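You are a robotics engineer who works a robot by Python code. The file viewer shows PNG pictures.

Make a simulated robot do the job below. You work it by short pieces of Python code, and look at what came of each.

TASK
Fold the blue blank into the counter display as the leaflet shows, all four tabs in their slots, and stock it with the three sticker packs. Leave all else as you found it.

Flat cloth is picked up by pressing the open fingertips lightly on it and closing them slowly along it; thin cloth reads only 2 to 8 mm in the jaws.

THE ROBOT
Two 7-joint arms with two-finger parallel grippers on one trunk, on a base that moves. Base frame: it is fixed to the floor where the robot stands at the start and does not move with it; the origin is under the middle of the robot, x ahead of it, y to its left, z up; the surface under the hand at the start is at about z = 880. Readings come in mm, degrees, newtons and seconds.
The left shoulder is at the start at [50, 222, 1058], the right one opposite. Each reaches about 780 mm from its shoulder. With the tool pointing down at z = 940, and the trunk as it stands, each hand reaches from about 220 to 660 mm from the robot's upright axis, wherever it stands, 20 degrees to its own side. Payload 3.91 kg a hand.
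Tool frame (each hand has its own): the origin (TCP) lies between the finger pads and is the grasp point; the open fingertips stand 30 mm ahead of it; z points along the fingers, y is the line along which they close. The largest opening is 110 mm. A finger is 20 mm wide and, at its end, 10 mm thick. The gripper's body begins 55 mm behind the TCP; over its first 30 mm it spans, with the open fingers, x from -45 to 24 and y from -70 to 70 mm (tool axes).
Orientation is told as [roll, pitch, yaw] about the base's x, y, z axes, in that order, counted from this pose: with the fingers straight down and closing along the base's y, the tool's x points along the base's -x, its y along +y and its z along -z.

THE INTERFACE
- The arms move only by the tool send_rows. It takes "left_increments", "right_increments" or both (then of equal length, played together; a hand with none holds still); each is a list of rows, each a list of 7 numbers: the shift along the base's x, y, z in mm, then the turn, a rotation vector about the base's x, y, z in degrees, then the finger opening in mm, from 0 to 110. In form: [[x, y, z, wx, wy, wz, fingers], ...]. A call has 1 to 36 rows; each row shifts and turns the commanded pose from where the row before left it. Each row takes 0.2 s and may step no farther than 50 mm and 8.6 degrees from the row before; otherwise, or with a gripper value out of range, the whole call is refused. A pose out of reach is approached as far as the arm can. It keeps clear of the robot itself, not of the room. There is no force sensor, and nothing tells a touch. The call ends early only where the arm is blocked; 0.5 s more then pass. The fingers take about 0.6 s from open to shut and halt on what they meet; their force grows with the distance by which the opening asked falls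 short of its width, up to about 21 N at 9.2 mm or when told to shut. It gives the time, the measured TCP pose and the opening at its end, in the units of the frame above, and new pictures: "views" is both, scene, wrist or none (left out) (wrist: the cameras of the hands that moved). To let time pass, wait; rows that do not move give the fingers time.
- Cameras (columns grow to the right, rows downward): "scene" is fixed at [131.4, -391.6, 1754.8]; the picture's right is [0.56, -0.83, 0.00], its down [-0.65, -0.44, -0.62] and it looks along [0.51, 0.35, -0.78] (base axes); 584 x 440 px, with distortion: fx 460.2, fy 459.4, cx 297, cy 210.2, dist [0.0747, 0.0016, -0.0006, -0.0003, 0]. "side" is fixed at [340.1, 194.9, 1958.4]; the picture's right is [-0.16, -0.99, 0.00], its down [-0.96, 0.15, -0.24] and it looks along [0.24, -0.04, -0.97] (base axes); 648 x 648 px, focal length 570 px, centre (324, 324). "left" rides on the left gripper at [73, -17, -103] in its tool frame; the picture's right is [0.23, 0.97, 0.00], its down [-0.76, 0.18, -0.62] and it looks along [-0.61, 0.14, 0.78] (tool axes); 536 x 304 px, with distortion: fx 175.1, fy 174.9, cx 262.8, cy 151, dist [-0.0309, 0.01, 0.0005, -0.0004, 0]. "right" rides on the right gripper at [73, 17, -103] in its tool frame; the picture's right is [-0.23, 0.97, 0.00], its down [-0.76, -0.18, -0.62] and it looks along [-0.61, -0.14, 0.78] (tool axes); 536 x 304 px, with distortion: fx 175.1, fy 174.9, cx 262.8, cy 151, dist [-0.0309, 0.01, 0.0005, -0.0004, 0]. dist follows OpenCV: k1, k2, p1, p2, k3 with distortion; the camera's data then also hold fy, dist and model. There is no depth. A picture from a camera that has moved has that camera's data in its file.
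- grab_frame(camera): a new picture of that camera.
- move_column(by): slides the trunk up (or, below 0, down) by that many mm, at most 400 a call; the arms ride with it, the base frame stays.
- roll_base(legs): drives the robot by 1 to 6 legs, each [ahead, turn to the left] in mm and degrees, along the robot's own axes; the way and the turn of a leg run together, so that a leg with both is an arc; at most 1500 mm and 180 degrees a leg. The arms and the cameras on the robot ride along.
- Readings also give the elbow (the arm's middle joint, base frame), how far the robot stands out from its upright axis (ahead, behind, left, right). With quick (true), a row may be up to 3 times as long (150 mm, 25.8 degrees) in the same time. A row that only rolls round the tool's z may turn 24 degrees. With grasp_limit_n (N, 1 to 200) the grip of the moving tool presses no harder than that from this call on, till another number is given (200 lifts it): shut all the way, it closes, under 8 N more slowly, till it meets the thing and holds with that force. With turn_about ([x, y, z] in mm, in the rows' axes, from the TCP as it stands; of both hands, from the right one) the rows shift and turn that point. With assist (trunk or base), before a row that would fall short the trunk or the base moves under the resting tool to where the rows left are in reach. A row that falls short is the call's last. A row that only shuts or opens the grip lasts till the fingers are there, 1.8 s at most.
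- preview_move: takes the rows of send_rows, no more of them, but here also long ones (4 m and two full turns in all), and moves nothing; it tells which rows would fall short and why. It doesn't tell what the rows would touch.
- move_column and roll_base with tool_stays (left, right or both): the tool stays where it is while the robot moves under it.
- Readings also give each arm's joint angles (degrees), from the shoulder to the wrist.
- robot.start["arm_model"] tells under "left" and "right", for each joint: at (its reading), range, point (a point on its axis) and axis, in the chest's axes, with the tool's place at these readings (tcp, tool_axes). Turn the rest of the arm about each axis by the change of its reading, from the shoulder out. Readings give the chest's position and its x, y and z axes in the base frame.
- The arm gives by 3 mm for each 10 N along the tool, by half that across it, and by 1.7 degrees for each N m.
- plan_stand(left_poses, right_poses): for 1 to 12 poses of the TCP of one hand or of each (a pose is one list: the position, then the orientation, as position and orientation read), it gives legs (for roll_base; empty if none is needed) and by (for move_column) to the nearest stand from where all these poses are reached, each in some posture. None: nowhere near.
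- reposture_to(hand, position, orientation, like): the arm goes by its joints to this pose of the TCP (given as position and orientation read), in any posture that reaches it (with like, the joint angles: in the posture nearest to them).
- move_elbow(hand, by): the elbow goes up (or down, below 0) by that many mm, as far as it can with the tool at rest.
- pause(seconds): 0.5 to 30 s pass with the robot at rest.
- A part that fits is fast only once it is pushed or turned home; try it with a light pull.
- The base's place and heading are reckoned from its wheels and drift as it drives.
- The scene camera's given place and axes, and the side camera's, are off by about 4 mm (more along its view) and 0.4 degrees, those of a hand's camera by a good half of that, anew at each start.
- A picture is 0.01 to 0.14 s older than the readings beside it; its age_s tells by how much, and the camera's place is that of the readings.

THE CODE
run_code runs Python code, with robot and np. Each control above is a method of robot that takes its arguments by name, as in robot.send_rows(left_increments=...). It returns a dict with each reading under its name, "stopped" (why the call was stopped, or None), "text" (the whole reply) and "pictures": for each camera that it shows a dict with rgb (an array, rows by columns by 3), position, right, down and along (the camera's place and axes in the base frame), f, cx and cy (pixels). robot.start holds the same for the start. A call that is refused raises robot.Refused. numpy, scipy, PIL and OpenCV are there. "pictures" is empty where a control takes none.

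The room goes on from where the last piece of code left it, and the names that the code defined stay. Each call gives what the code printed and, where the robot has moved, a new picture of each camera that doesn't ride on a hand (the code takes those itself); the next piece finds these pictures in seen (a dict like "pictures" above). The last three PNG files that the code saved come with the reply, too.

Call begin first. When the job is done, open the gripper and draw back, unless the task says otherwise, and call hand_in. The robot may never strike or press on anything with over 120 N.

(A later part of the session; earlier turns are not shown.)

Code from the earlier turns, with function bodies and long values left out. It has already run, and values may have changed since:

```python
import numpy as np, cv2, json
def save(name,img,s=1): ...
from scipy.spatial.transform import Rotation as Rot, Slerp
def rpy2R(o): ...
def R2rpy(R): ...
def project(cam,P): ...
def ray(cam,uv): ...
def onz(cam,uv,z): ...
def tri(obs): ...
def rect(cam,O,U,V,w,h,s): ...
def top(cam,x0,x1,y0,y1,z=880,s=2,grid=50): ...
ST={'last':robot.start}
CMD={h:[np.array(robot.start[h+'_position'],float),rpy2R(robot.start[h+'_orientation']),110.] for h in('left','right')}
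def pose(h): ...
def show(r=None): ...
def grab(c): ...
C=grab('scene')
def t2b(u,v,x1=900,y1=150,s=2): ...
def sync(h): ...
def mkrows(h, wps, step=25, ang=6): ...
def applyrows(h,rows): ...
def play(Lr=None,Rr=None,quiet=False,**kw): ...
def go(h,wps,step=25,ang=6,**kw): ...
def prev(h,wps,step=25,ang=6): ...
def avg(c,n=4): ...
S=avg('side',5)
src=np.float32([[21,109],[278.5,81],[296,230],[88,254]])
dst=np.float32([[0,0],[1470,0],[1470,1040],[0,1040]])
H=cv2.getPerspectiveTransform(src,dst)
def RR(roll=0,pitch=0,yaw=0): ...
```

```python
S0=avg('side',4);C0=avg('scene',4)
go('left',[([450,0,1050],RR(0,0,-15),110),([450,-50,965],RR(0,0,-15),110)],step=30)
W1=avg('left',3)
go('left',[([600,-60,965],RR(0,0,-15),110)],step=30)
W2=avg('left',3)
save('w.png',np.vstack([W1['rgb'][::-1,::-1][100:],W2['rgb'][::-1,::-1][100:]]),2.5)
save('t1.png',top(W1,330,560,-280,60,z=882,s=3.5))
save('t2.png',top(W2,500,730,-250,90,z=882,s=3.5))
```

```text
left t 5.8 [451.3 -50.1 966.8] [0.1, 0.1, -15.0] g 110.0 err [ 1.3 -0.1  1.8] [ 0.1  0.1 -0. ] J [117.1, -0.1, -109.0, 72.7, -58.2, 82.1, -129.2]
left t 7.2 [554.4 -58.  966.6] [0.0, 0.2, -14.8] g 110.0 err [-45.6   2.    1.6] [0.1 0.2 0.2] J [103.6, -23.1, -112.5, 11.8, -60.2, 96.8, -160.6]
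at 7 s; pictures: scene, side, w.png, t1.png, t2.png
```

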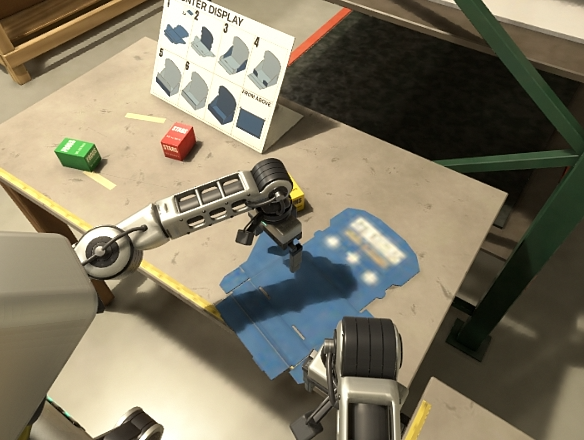

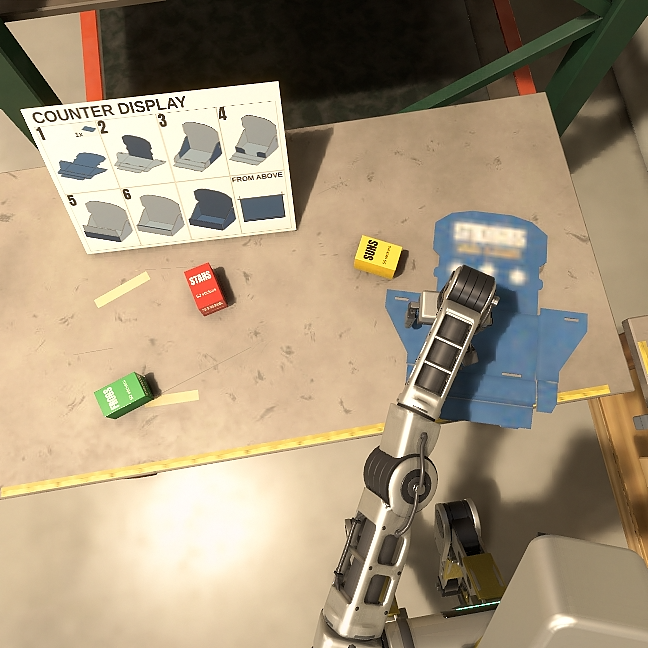

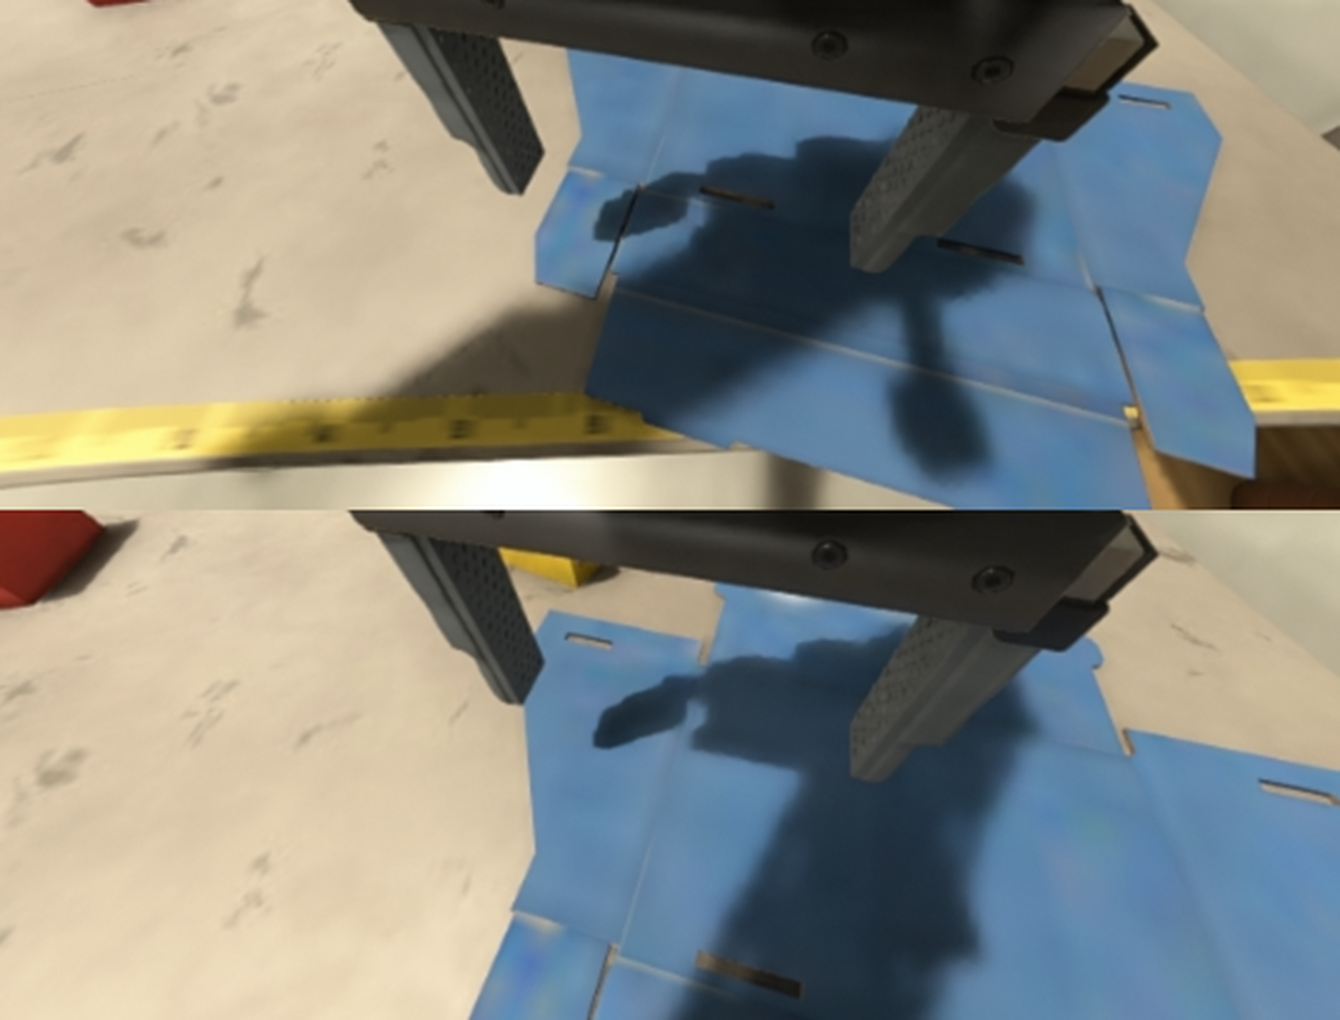

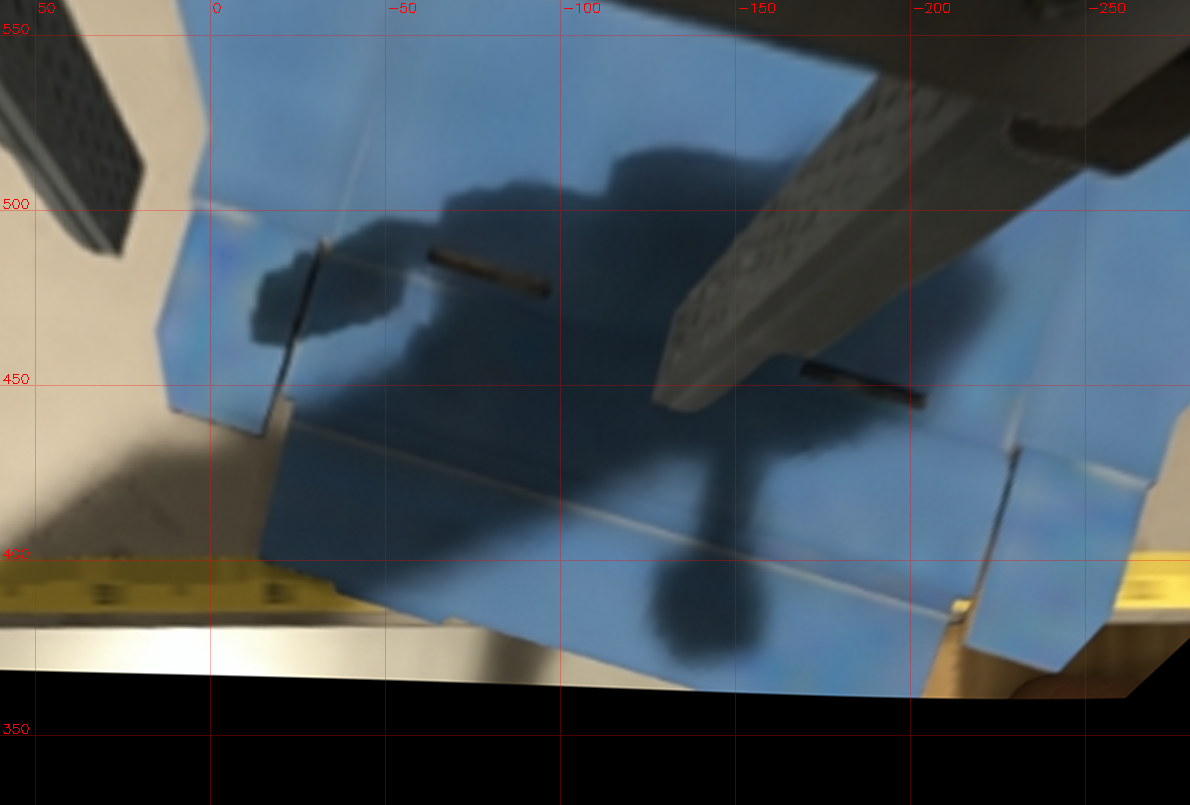

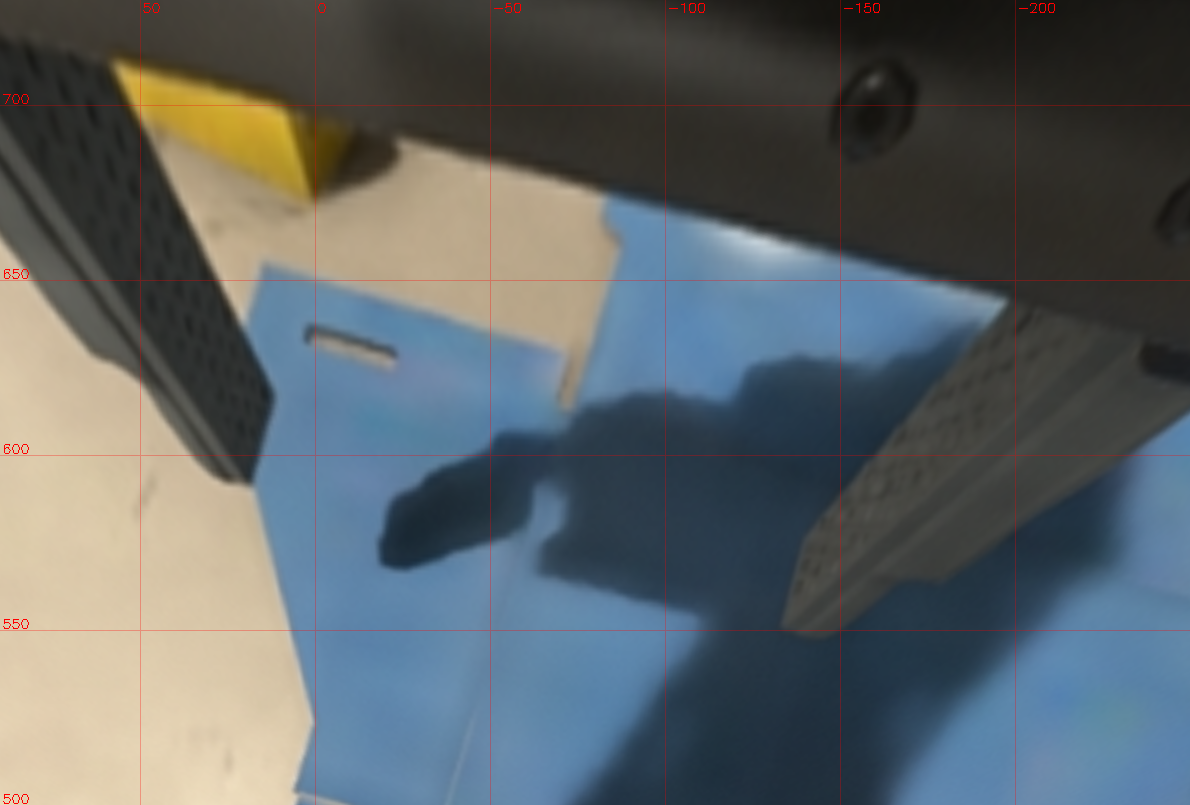

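```python
print(ST['last']['text']); print(ST['last'].keys())
sync('left')
go('left',[([460,20,990],RR(0,0,0),110),([460,130,960],RR(0,0,0),0)],step=30)
go('left',[([460,130,922],RR(0,0,0),0)],step=10)
print(ST['last']['text'])
```

```text
t: 7.2
left_position: [554.4, -58.0, 966.6]
left_orientation: [0.0, 0.2, -14.8]
left_gripper_width: 110.0
left_joint angles: [103.6, -23.1, -112.5, 11.8, -60.2, 96.8, -160.6]
left_elbow: [312.4, 90.5, 1111.9]
left hand out of reach, approached as far as the arm can: row 5 (row 5: joint 2 at its end (1 is at the shoulder); short by 19.0 mm and 0.0 degrees)
right_position: [328.9, -350.4, 1100.5]
right_orientation: [0.0, 0.0, -0.1]
right_gripper_width: 109.8
right_joint angles: [-6.6, 118.7, 34.1, 105.6, -54.3, 104.5, -149.2]
right_elbow: [85.4, -478.0, 1206.8]
left joints allow a turn about the tool's z of: [10.0, -330.0]
trunk travel left (down, up): [-300.0, 182.0]
robot x, y, heading: [-5.3, -1.4, 0.0]
stands out: [604.0, 293.0, 293.0, 550.0]
chest position: [0.3, 1.1, 1057.0]
chest axes: [[1.0, 0.0001, -0.0001], [-0.0001, 1.0, 0.0], [0.0001, 0.0, 1.0]]
dict_keys(['stopped', 'text', 't', 'left_position', 'left_orientation', 'left_gripper_width', 'left_joint angles', 'left_elbow', 'left hand out of reach, approached as far as the arm can', 'right_position', 'right_orientation', 'right_gripper_width', 'right_joint angles', 'right_elbow', "left joints allow a turn about the tool's z of", 'trunk travel left (down, up)', 'robot x, y, heading', 'stands out', 'chest position', 'chest axes', 'pictures'])
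left t 9.7 [461.7 131.3 959.9] [0.0, -0.3, 0.1] g 0.2 err [ 1.7  1.3 -0.1] [ 0.  -0.3  0.1] J [120.2, 30.3, -114.1, 93.5, -64.9, 81.4, -124.1]
left t 10.9 [461.7 131.4 922. ] [0.2, -0.4, 0.0] g 0.2 err [1.7 1.4 0. ] [ 0.2 -0.4  0. ] J [117.4, 30.2, -116.9, 95.2, -67.4, 76.7, -123.1]
t: 10.9
left_position: [461.7, 131.4, 922.0]
left_orientation: [0.2, -0.4, 0.0]
left_gripper_width: 0.2
left_joint angles: [117.4, 30.2, -116.9, 95.2, -67.4, 76.7, -123.1]
left_elbow: [288.6, 354.8, 1169.1]
right_position: [328.7, -350.5, 1100.6]
right_orientation: [0.0, 0.0, -0.1]
right_gripper_width: 109.8
right_joint angles: [-6.6, 118.8, 34.1, 105.5, -54.2, 104.5, -149.2]
right_elbow: [85.4, -478.0, 1206.8]
left joints allow a turn about the tool's z of: [50.0, -310.0]
trunk travel left (down, up): [-299.0, 183.0]
robot x, y, heading: [-5.3, -1.4, 0.0]
stands out: [508.0, 293.0, 428.0, 550.0]
chest position: [-0.7, 0.6, 1056.2]
chest axes: [[1.0, 0.0, 0.0001], [0.0, 1.0, 0.0], [-0.0001, 0.0, 1.0]]
at 11 s; pictures: scene, side
```

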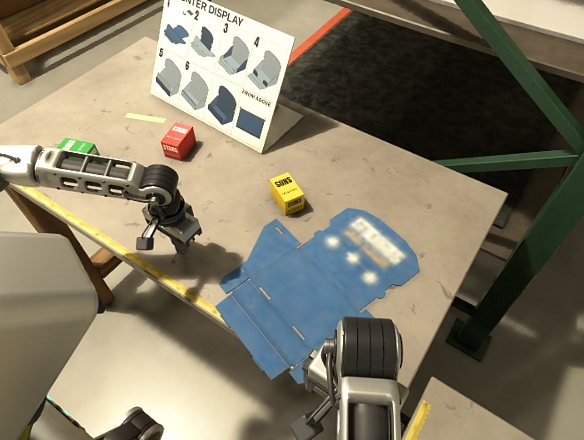

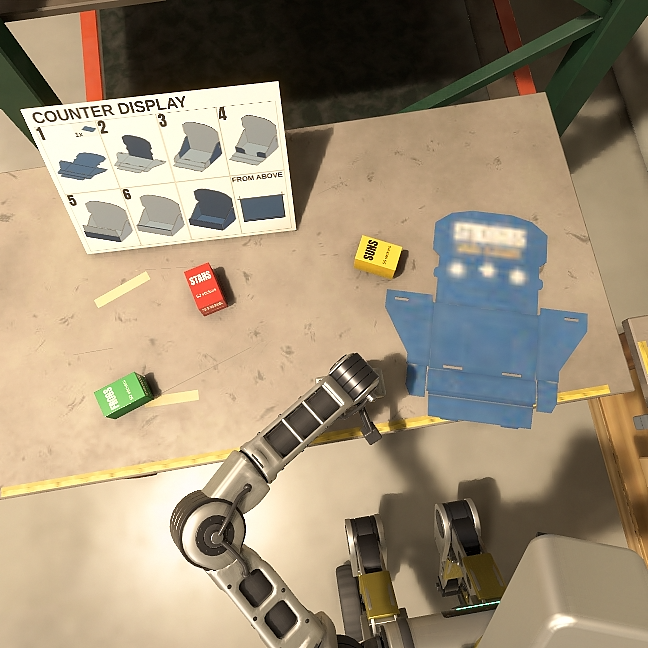

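```python
def play(Lr=None,Rr=None,quiet=False,**kw):
    n=max(len(Lr or []),len(Rr or []))
    if Lr: Lr=Lr+[[0]*6+[Lr[-1][6]]]*(n-len(Lr))
    if Rr: Rr=Rr+[[0]*6+[Rr[-1][6]]]*(n-len(Rr))
    for i in range(0,n,36):
        a={}
        if Lr:a['left_increments']=[[float(x) for x in r] for r in Lr[i:i+36]]
        if Rr:a['right_increments']=[[float(x) for x in r] for r in Rr[i:i+36]]
        r=robot.send_rows(views='none',**a,**kw);ST['last']=r
        if Lr:applyrows('left',a['left_increments'])
        if Rr:applyrows('right',a['right_increments'])
        odd=[k for k in r if k not in KEYS and 'allow a turn' not in k]
        if r['stopped'] or any('reach' in k or 'short' in k for k in odd):
            print('STOPPED',r['text']);
            if Lr:sync('left')
            if Rr:sync('right')
            raise RuntimeError('stopped')
        for k in odd: print('NOTE',k,r[k])
    if not quiet:
        for h,x in(('left',Lr),('right',Rr)):
            if x:
                p,R=pose(h)
                print(h,'t',r['t'],p,r[h+'_orientation'],'g',r[h+'_gripper_width'],'err',np.round(p-CMD[h][0],1),np.round(Rot.from_matrix(R@CMD[h][1].T).as_rotvec(degrees=True),1),'J',r[h+'_joint angles'])
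    return r
KEYS=set(robot.start.keys())
def probe(h,d,step,nmax,thr=1.2,verbose=True):
    d=np.array(d,float);d/=np.linalg.norm(d);e0=(pose(h)[0]-CMD[h][0])@d
    for i in range(nmax):
        go(h,[(CMD[h][0]+d*step,None,None)],quiet=True)
        p=pose(h)[0];e=(p-CMD[h][0])@d-e0
        if verbose:print(np.round(CMD[h][0],1),p,round(e,2),ST['last']['chest position'],ST['last'][h+'_orientation'])
        if e<-thr:return True
    return False
probe('left',[0,0,-1],1.5,12,thr=1.8)
```

```text
[460.  130.  920.5] [462.6 131.6 920.6] -0.1 [-0.7, 0.6, 1056.2] [0.1, -0.4, 0.0]
[460. 130. 919.] [462.  132.3 919.1] -0.1 [-0.7, 0.6, 1056.2] [0.1, -0.4, 0.0]
[460.  130.  917.5] [461.8 131.5 918.5] -1.0 [-0.7, 0.6, 1056.2] [0.1, -0.4, 0.0]
[460. 130. 916.] [462.6 130.6 916.5] -0.5 [-0.7, 0.6, 1056.2] [0.1, -0.4, 0.0]
[460.  130.  914.5] [463.5 132.2 915.3] -0.8 [-0.7, 0.6, 1056.2] [0.1, -0.4, 0.0]
[460. 130. 913.] [462.7 130.7 914.5] -1.5 [-0.7, 0.6, 1056.2] [0.1, -0.4, 0.0]
[460.  130.  911.5] [461.8 131.7 912.6] -1.1 [-0.7, 0.6, 1056.2] [0.1, -0.4, 0.0]
[460. 130. 910.] [461.8 130.8 911. ] -1.0 [-0.7, 0.6, 1056.2] [0.1, -0.4, 0.0]
[460.  130.  908.5] [461.8 130.8 910.8] -2.3 [-0.8, 0.6, 1056.2] [0.1, -0.4, 0.2]
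at 16 s; pictures: scene, side
```

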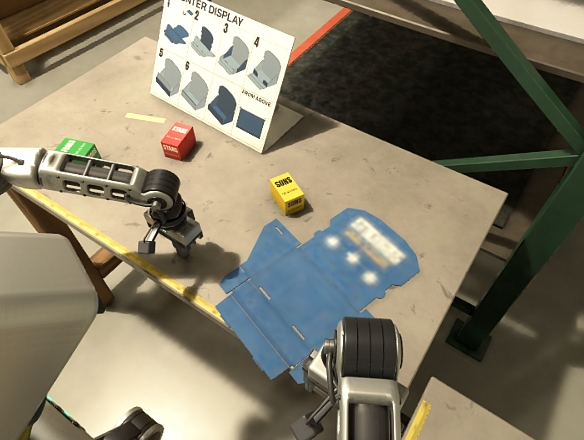

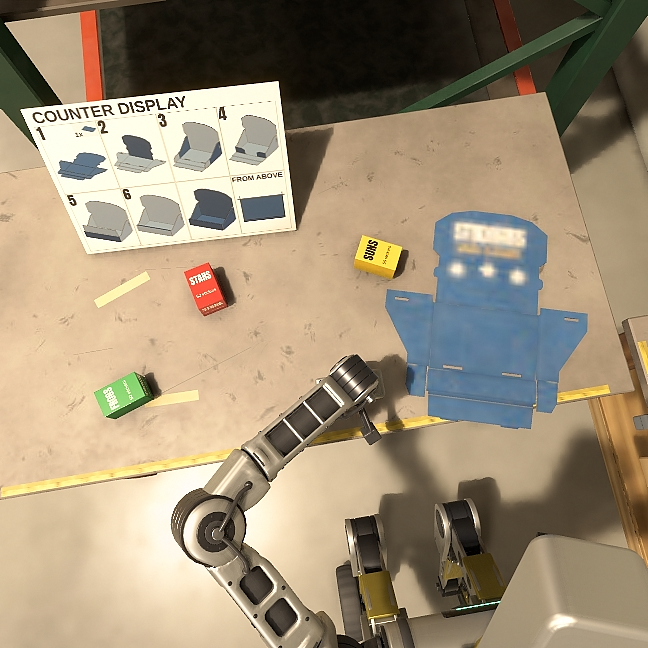

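```python
probe('left',[0,0,-1],1.5,2,thr=5)
WT=avg('left',2)
go('left',[([460,130,960],None,None)],step=10)
save('w.png',WT['rgb'][::-1,::-1],2.5)
```

```text
[460. 130. 907.] [461.7 130.8 910.8] -1.5 [-1.1, 0.6, 1056.3] [0.1, -0.4, 0.2]
[460.  130.  905.5] [461.7 130.8 910.8] -3.0 [-1.2, 0.6, 1056.3] [0.1, -0.4, 0.2]
left t 17.9 [461.5 130.6 961.5] [0.1, -0.4, 0.2] g 0.2 err [1.5 0.6 1.5] [ 0.1 -0.4  0.2] J [120.9, 30.1, -115.1, 93.4, -64.2, 80.9, -124.5]
at 18 s; pictures: scene, side, w.png
```

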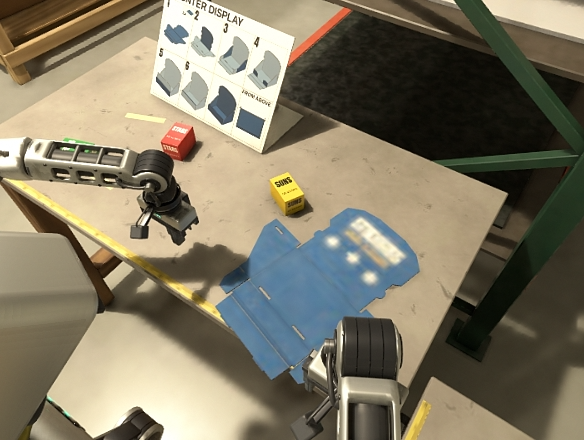

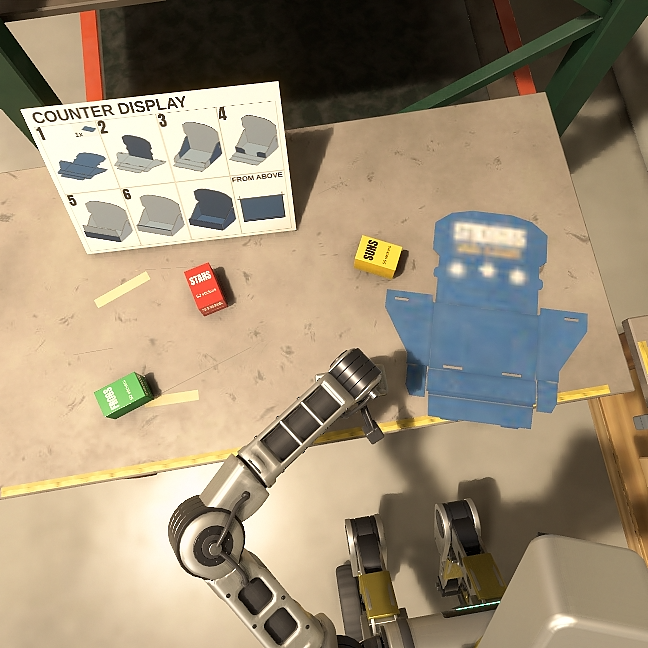

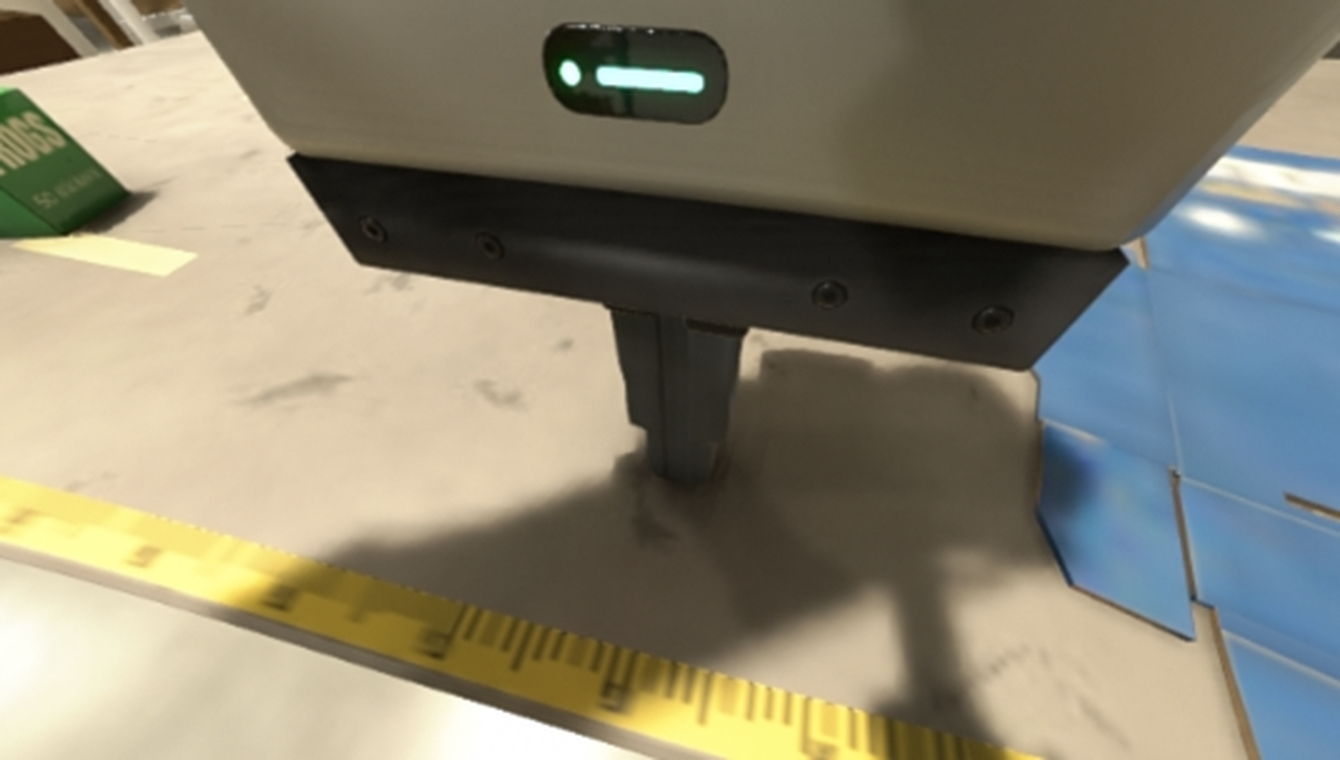

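```python
ZT=880.8
def toolview(cam,p,R,x=10,s=6):
    return rect(cam,p+R@np.array([x,80,-70]),R@np.array([0,-1,0]),R@np.array([0,0,1]),160,110,s)
Rt=rpy2R([0.1,-0.4,0.2]);pt=np.array([461.7,130.8,910.8])
im=toolview(WT,pt,Rt).copy()
im2=toolview(W2,np.array([554.4,-58,966.6]),rpy2R([0,0.2,-14.8])).copy()
for I in(im,im2):
  for z in range(-60,41,10): cv2.line(I,(0,(z+70)*6),(960,(z+70)*6),(255,0,0),1);cv2.putText(I,str(z),(0,(z+70)*6),0,.5,(255,0,0))
  for y in range(-70,71,10): cv2.line(I,((80-y)*6,0),((80-y)*6,660),(255,0,0),1);cv2.putText(I,str(y),((80-y)*6,15),0,.5,(255,0,0))
save('f.png',np.vstack([im,im2]))
go('left',[([430,200,1050],None,None)],step=30)
go('right',[([500,-330,1020],RR(),110),([600,-290,960],RR(0,-10,0),110)],step=30)
W3=avg('right',3)
save('w.png',W3['rgb'][::-1,::-1],2.5)
save('t1.png',top(W3,480,700,-400,-150,z=882.5,s=4))
```

```text
left t 19.1 [ 430.7  202.  1049.4] [0.1, -0.4, 0.2] g 0.2 err [ 0.7  2.  -0.6] [ 0.1 -0.4  0.2] J [132.3, 41.6, -112.9, 95.6, -59.3, 94.0, -131.0]
right t 21.9 [ 599.9 -291.2  961.9] [0.0, -9.8, 0.0] g 109.8 err [-0.1 -1.2  1.9] [0.  0.2 0. ] J [-64.8, 147.2, 57.8, 58.9, -66.3, 77.2, -160.3]
at 22 s; pictures: scene, side, f.png, w.png, t1.png
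```

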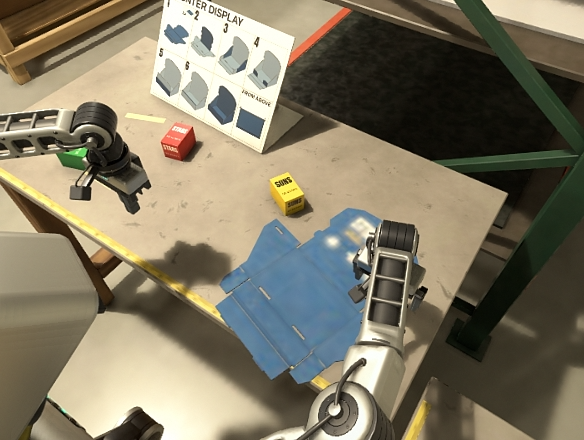

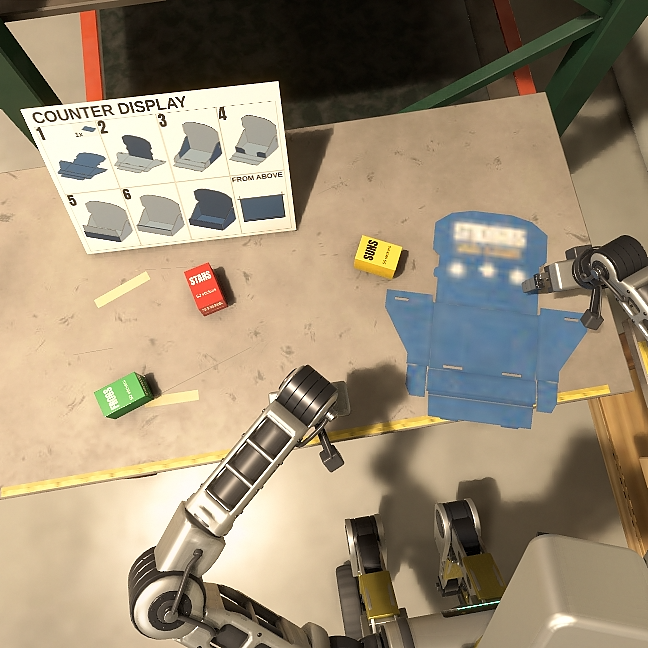

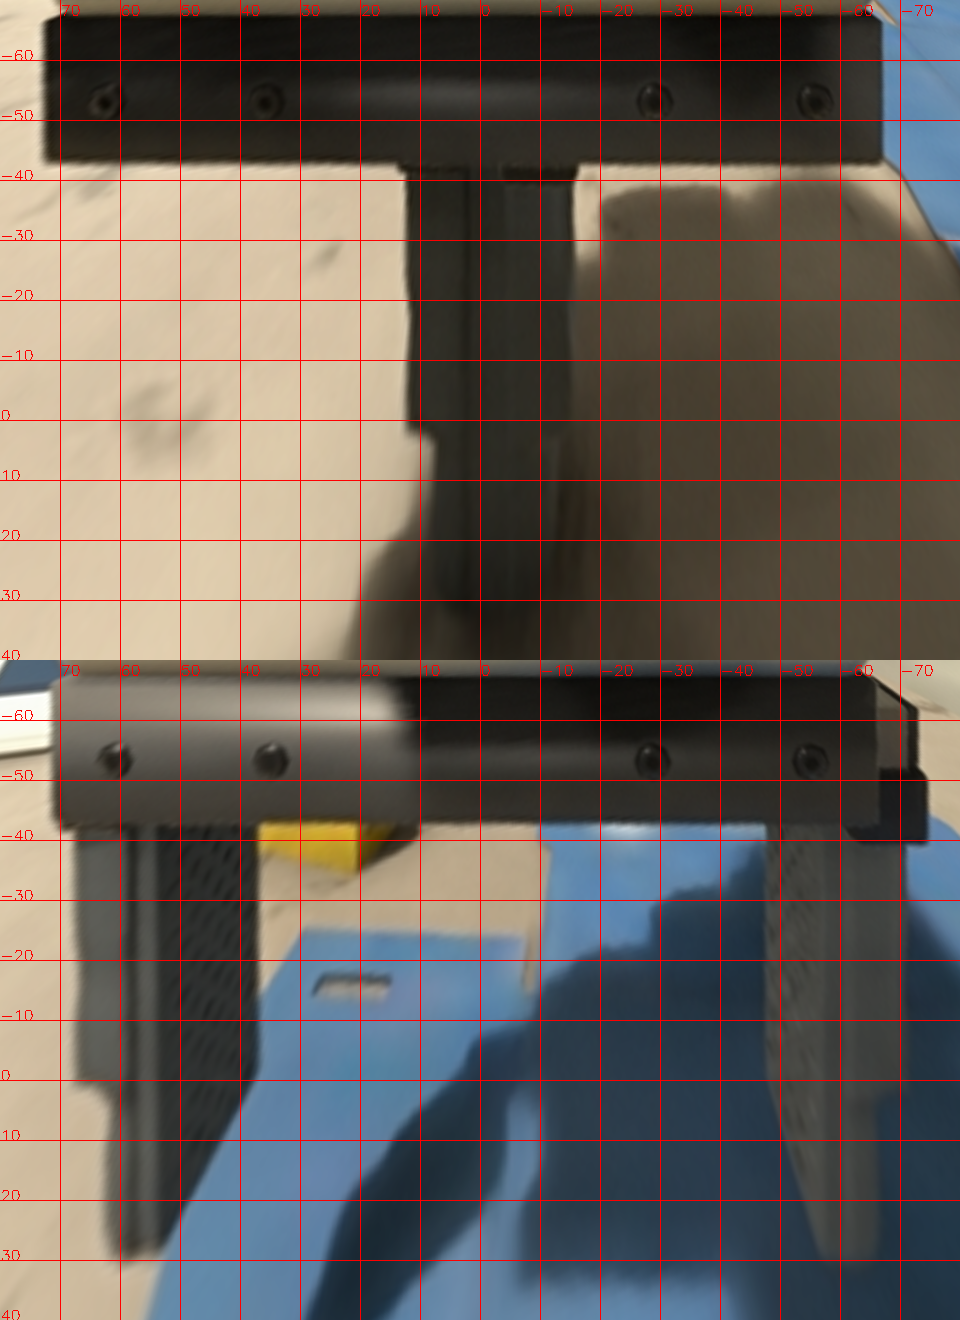

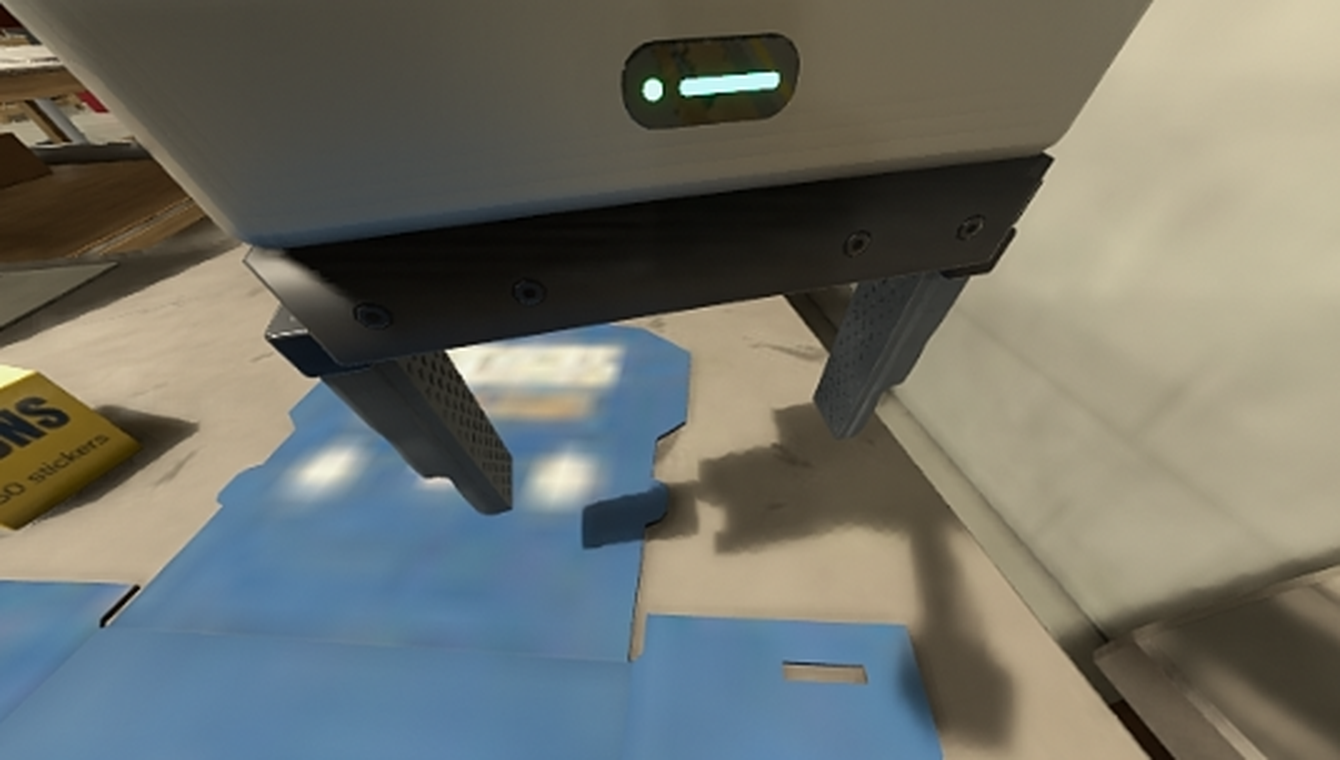

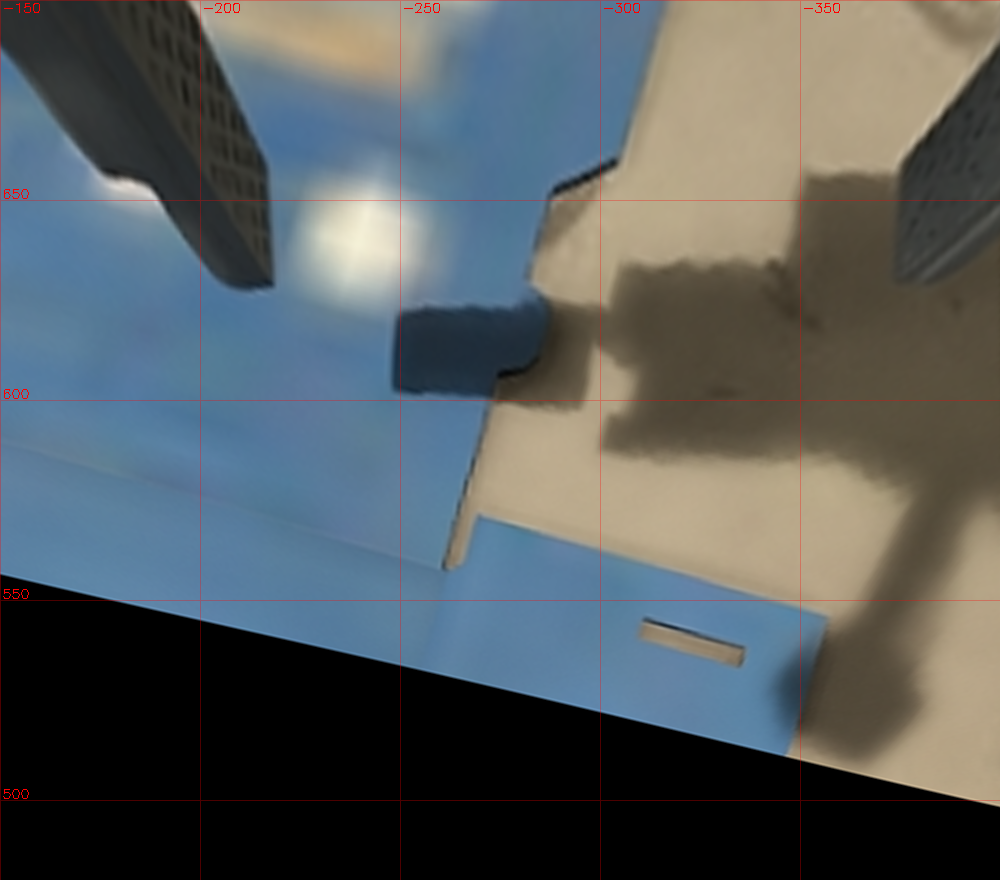

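```python
def Rz(d): return Rot.from_euler('z',d,degrees=True).as_matrix()
def Rx(d): return Rot.from_euler('x',d,degrees=True).as_matrix()
def Ry(d): return Rot.from_euler('y',d,degrees=True).as_matrix()
def btop(cam,O,yaw,a0,a1,b0,b1,z,s,grid=10):
    R=Rz(yaw);o=np.array([O[0],O[1],z])+R@np.array([a1,b1,0])
    im=rect(cam,o,-R[:,1],-R[:,0],b1-b0,a1-a0,s).copy();ov=im.copy()
    for x in range(int(np.ceil(a0/grid)*grid),int(a1)+1,grid):
        r=int((a1-x)*s);cv2.line(ov,(0,r),(im.shape[1],r),(255,0,0),1)
        for I in(im,ov):cv2.putText(I,str(x),(2,r-2),0,0.4,(255,0,0),1)
    for y in range(int(np.ceil(b0/grid)*grid),int(b1)+1,grid):
        c=int((b1-y)*s);cv2.line(ov,(c,0),(c,im.shape[0]),(255,0,0),1)
        for I in(im,ov):cv2.putText(I,str(y),(c+2,12),0,0.35,(255,0,0),1)
    return cv2.addWeighted(im,0.75,ov,0.25,0)
O=[586,-166]
save('a.png',btop(S0,O,-15.9,-230,210,-210,210,882.5,3,20))
save('b.png',btop(W3,O,-15.9,-30,150,-210,-30,882.5,6))
save('c.png',btop(W1,O,-15.9,-230,-90,-160,160,882.5,4.5))
go('right',[([400,-330,1060],RR(),110)],step=30)
```

```text
right t 23.9 [ 399.  -330.4 1059.4] [0.0, -0.1, 0.2] g 109.8 err [-1.  -0.4 -0.6] [ 0.  -0.1  0.2] J [-35.6, 120.4, 56.2, 98.2, -63.1, 101.4, -146.7]
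at 24 s; pictures: scene, side, a.png, b.png, c.png
```

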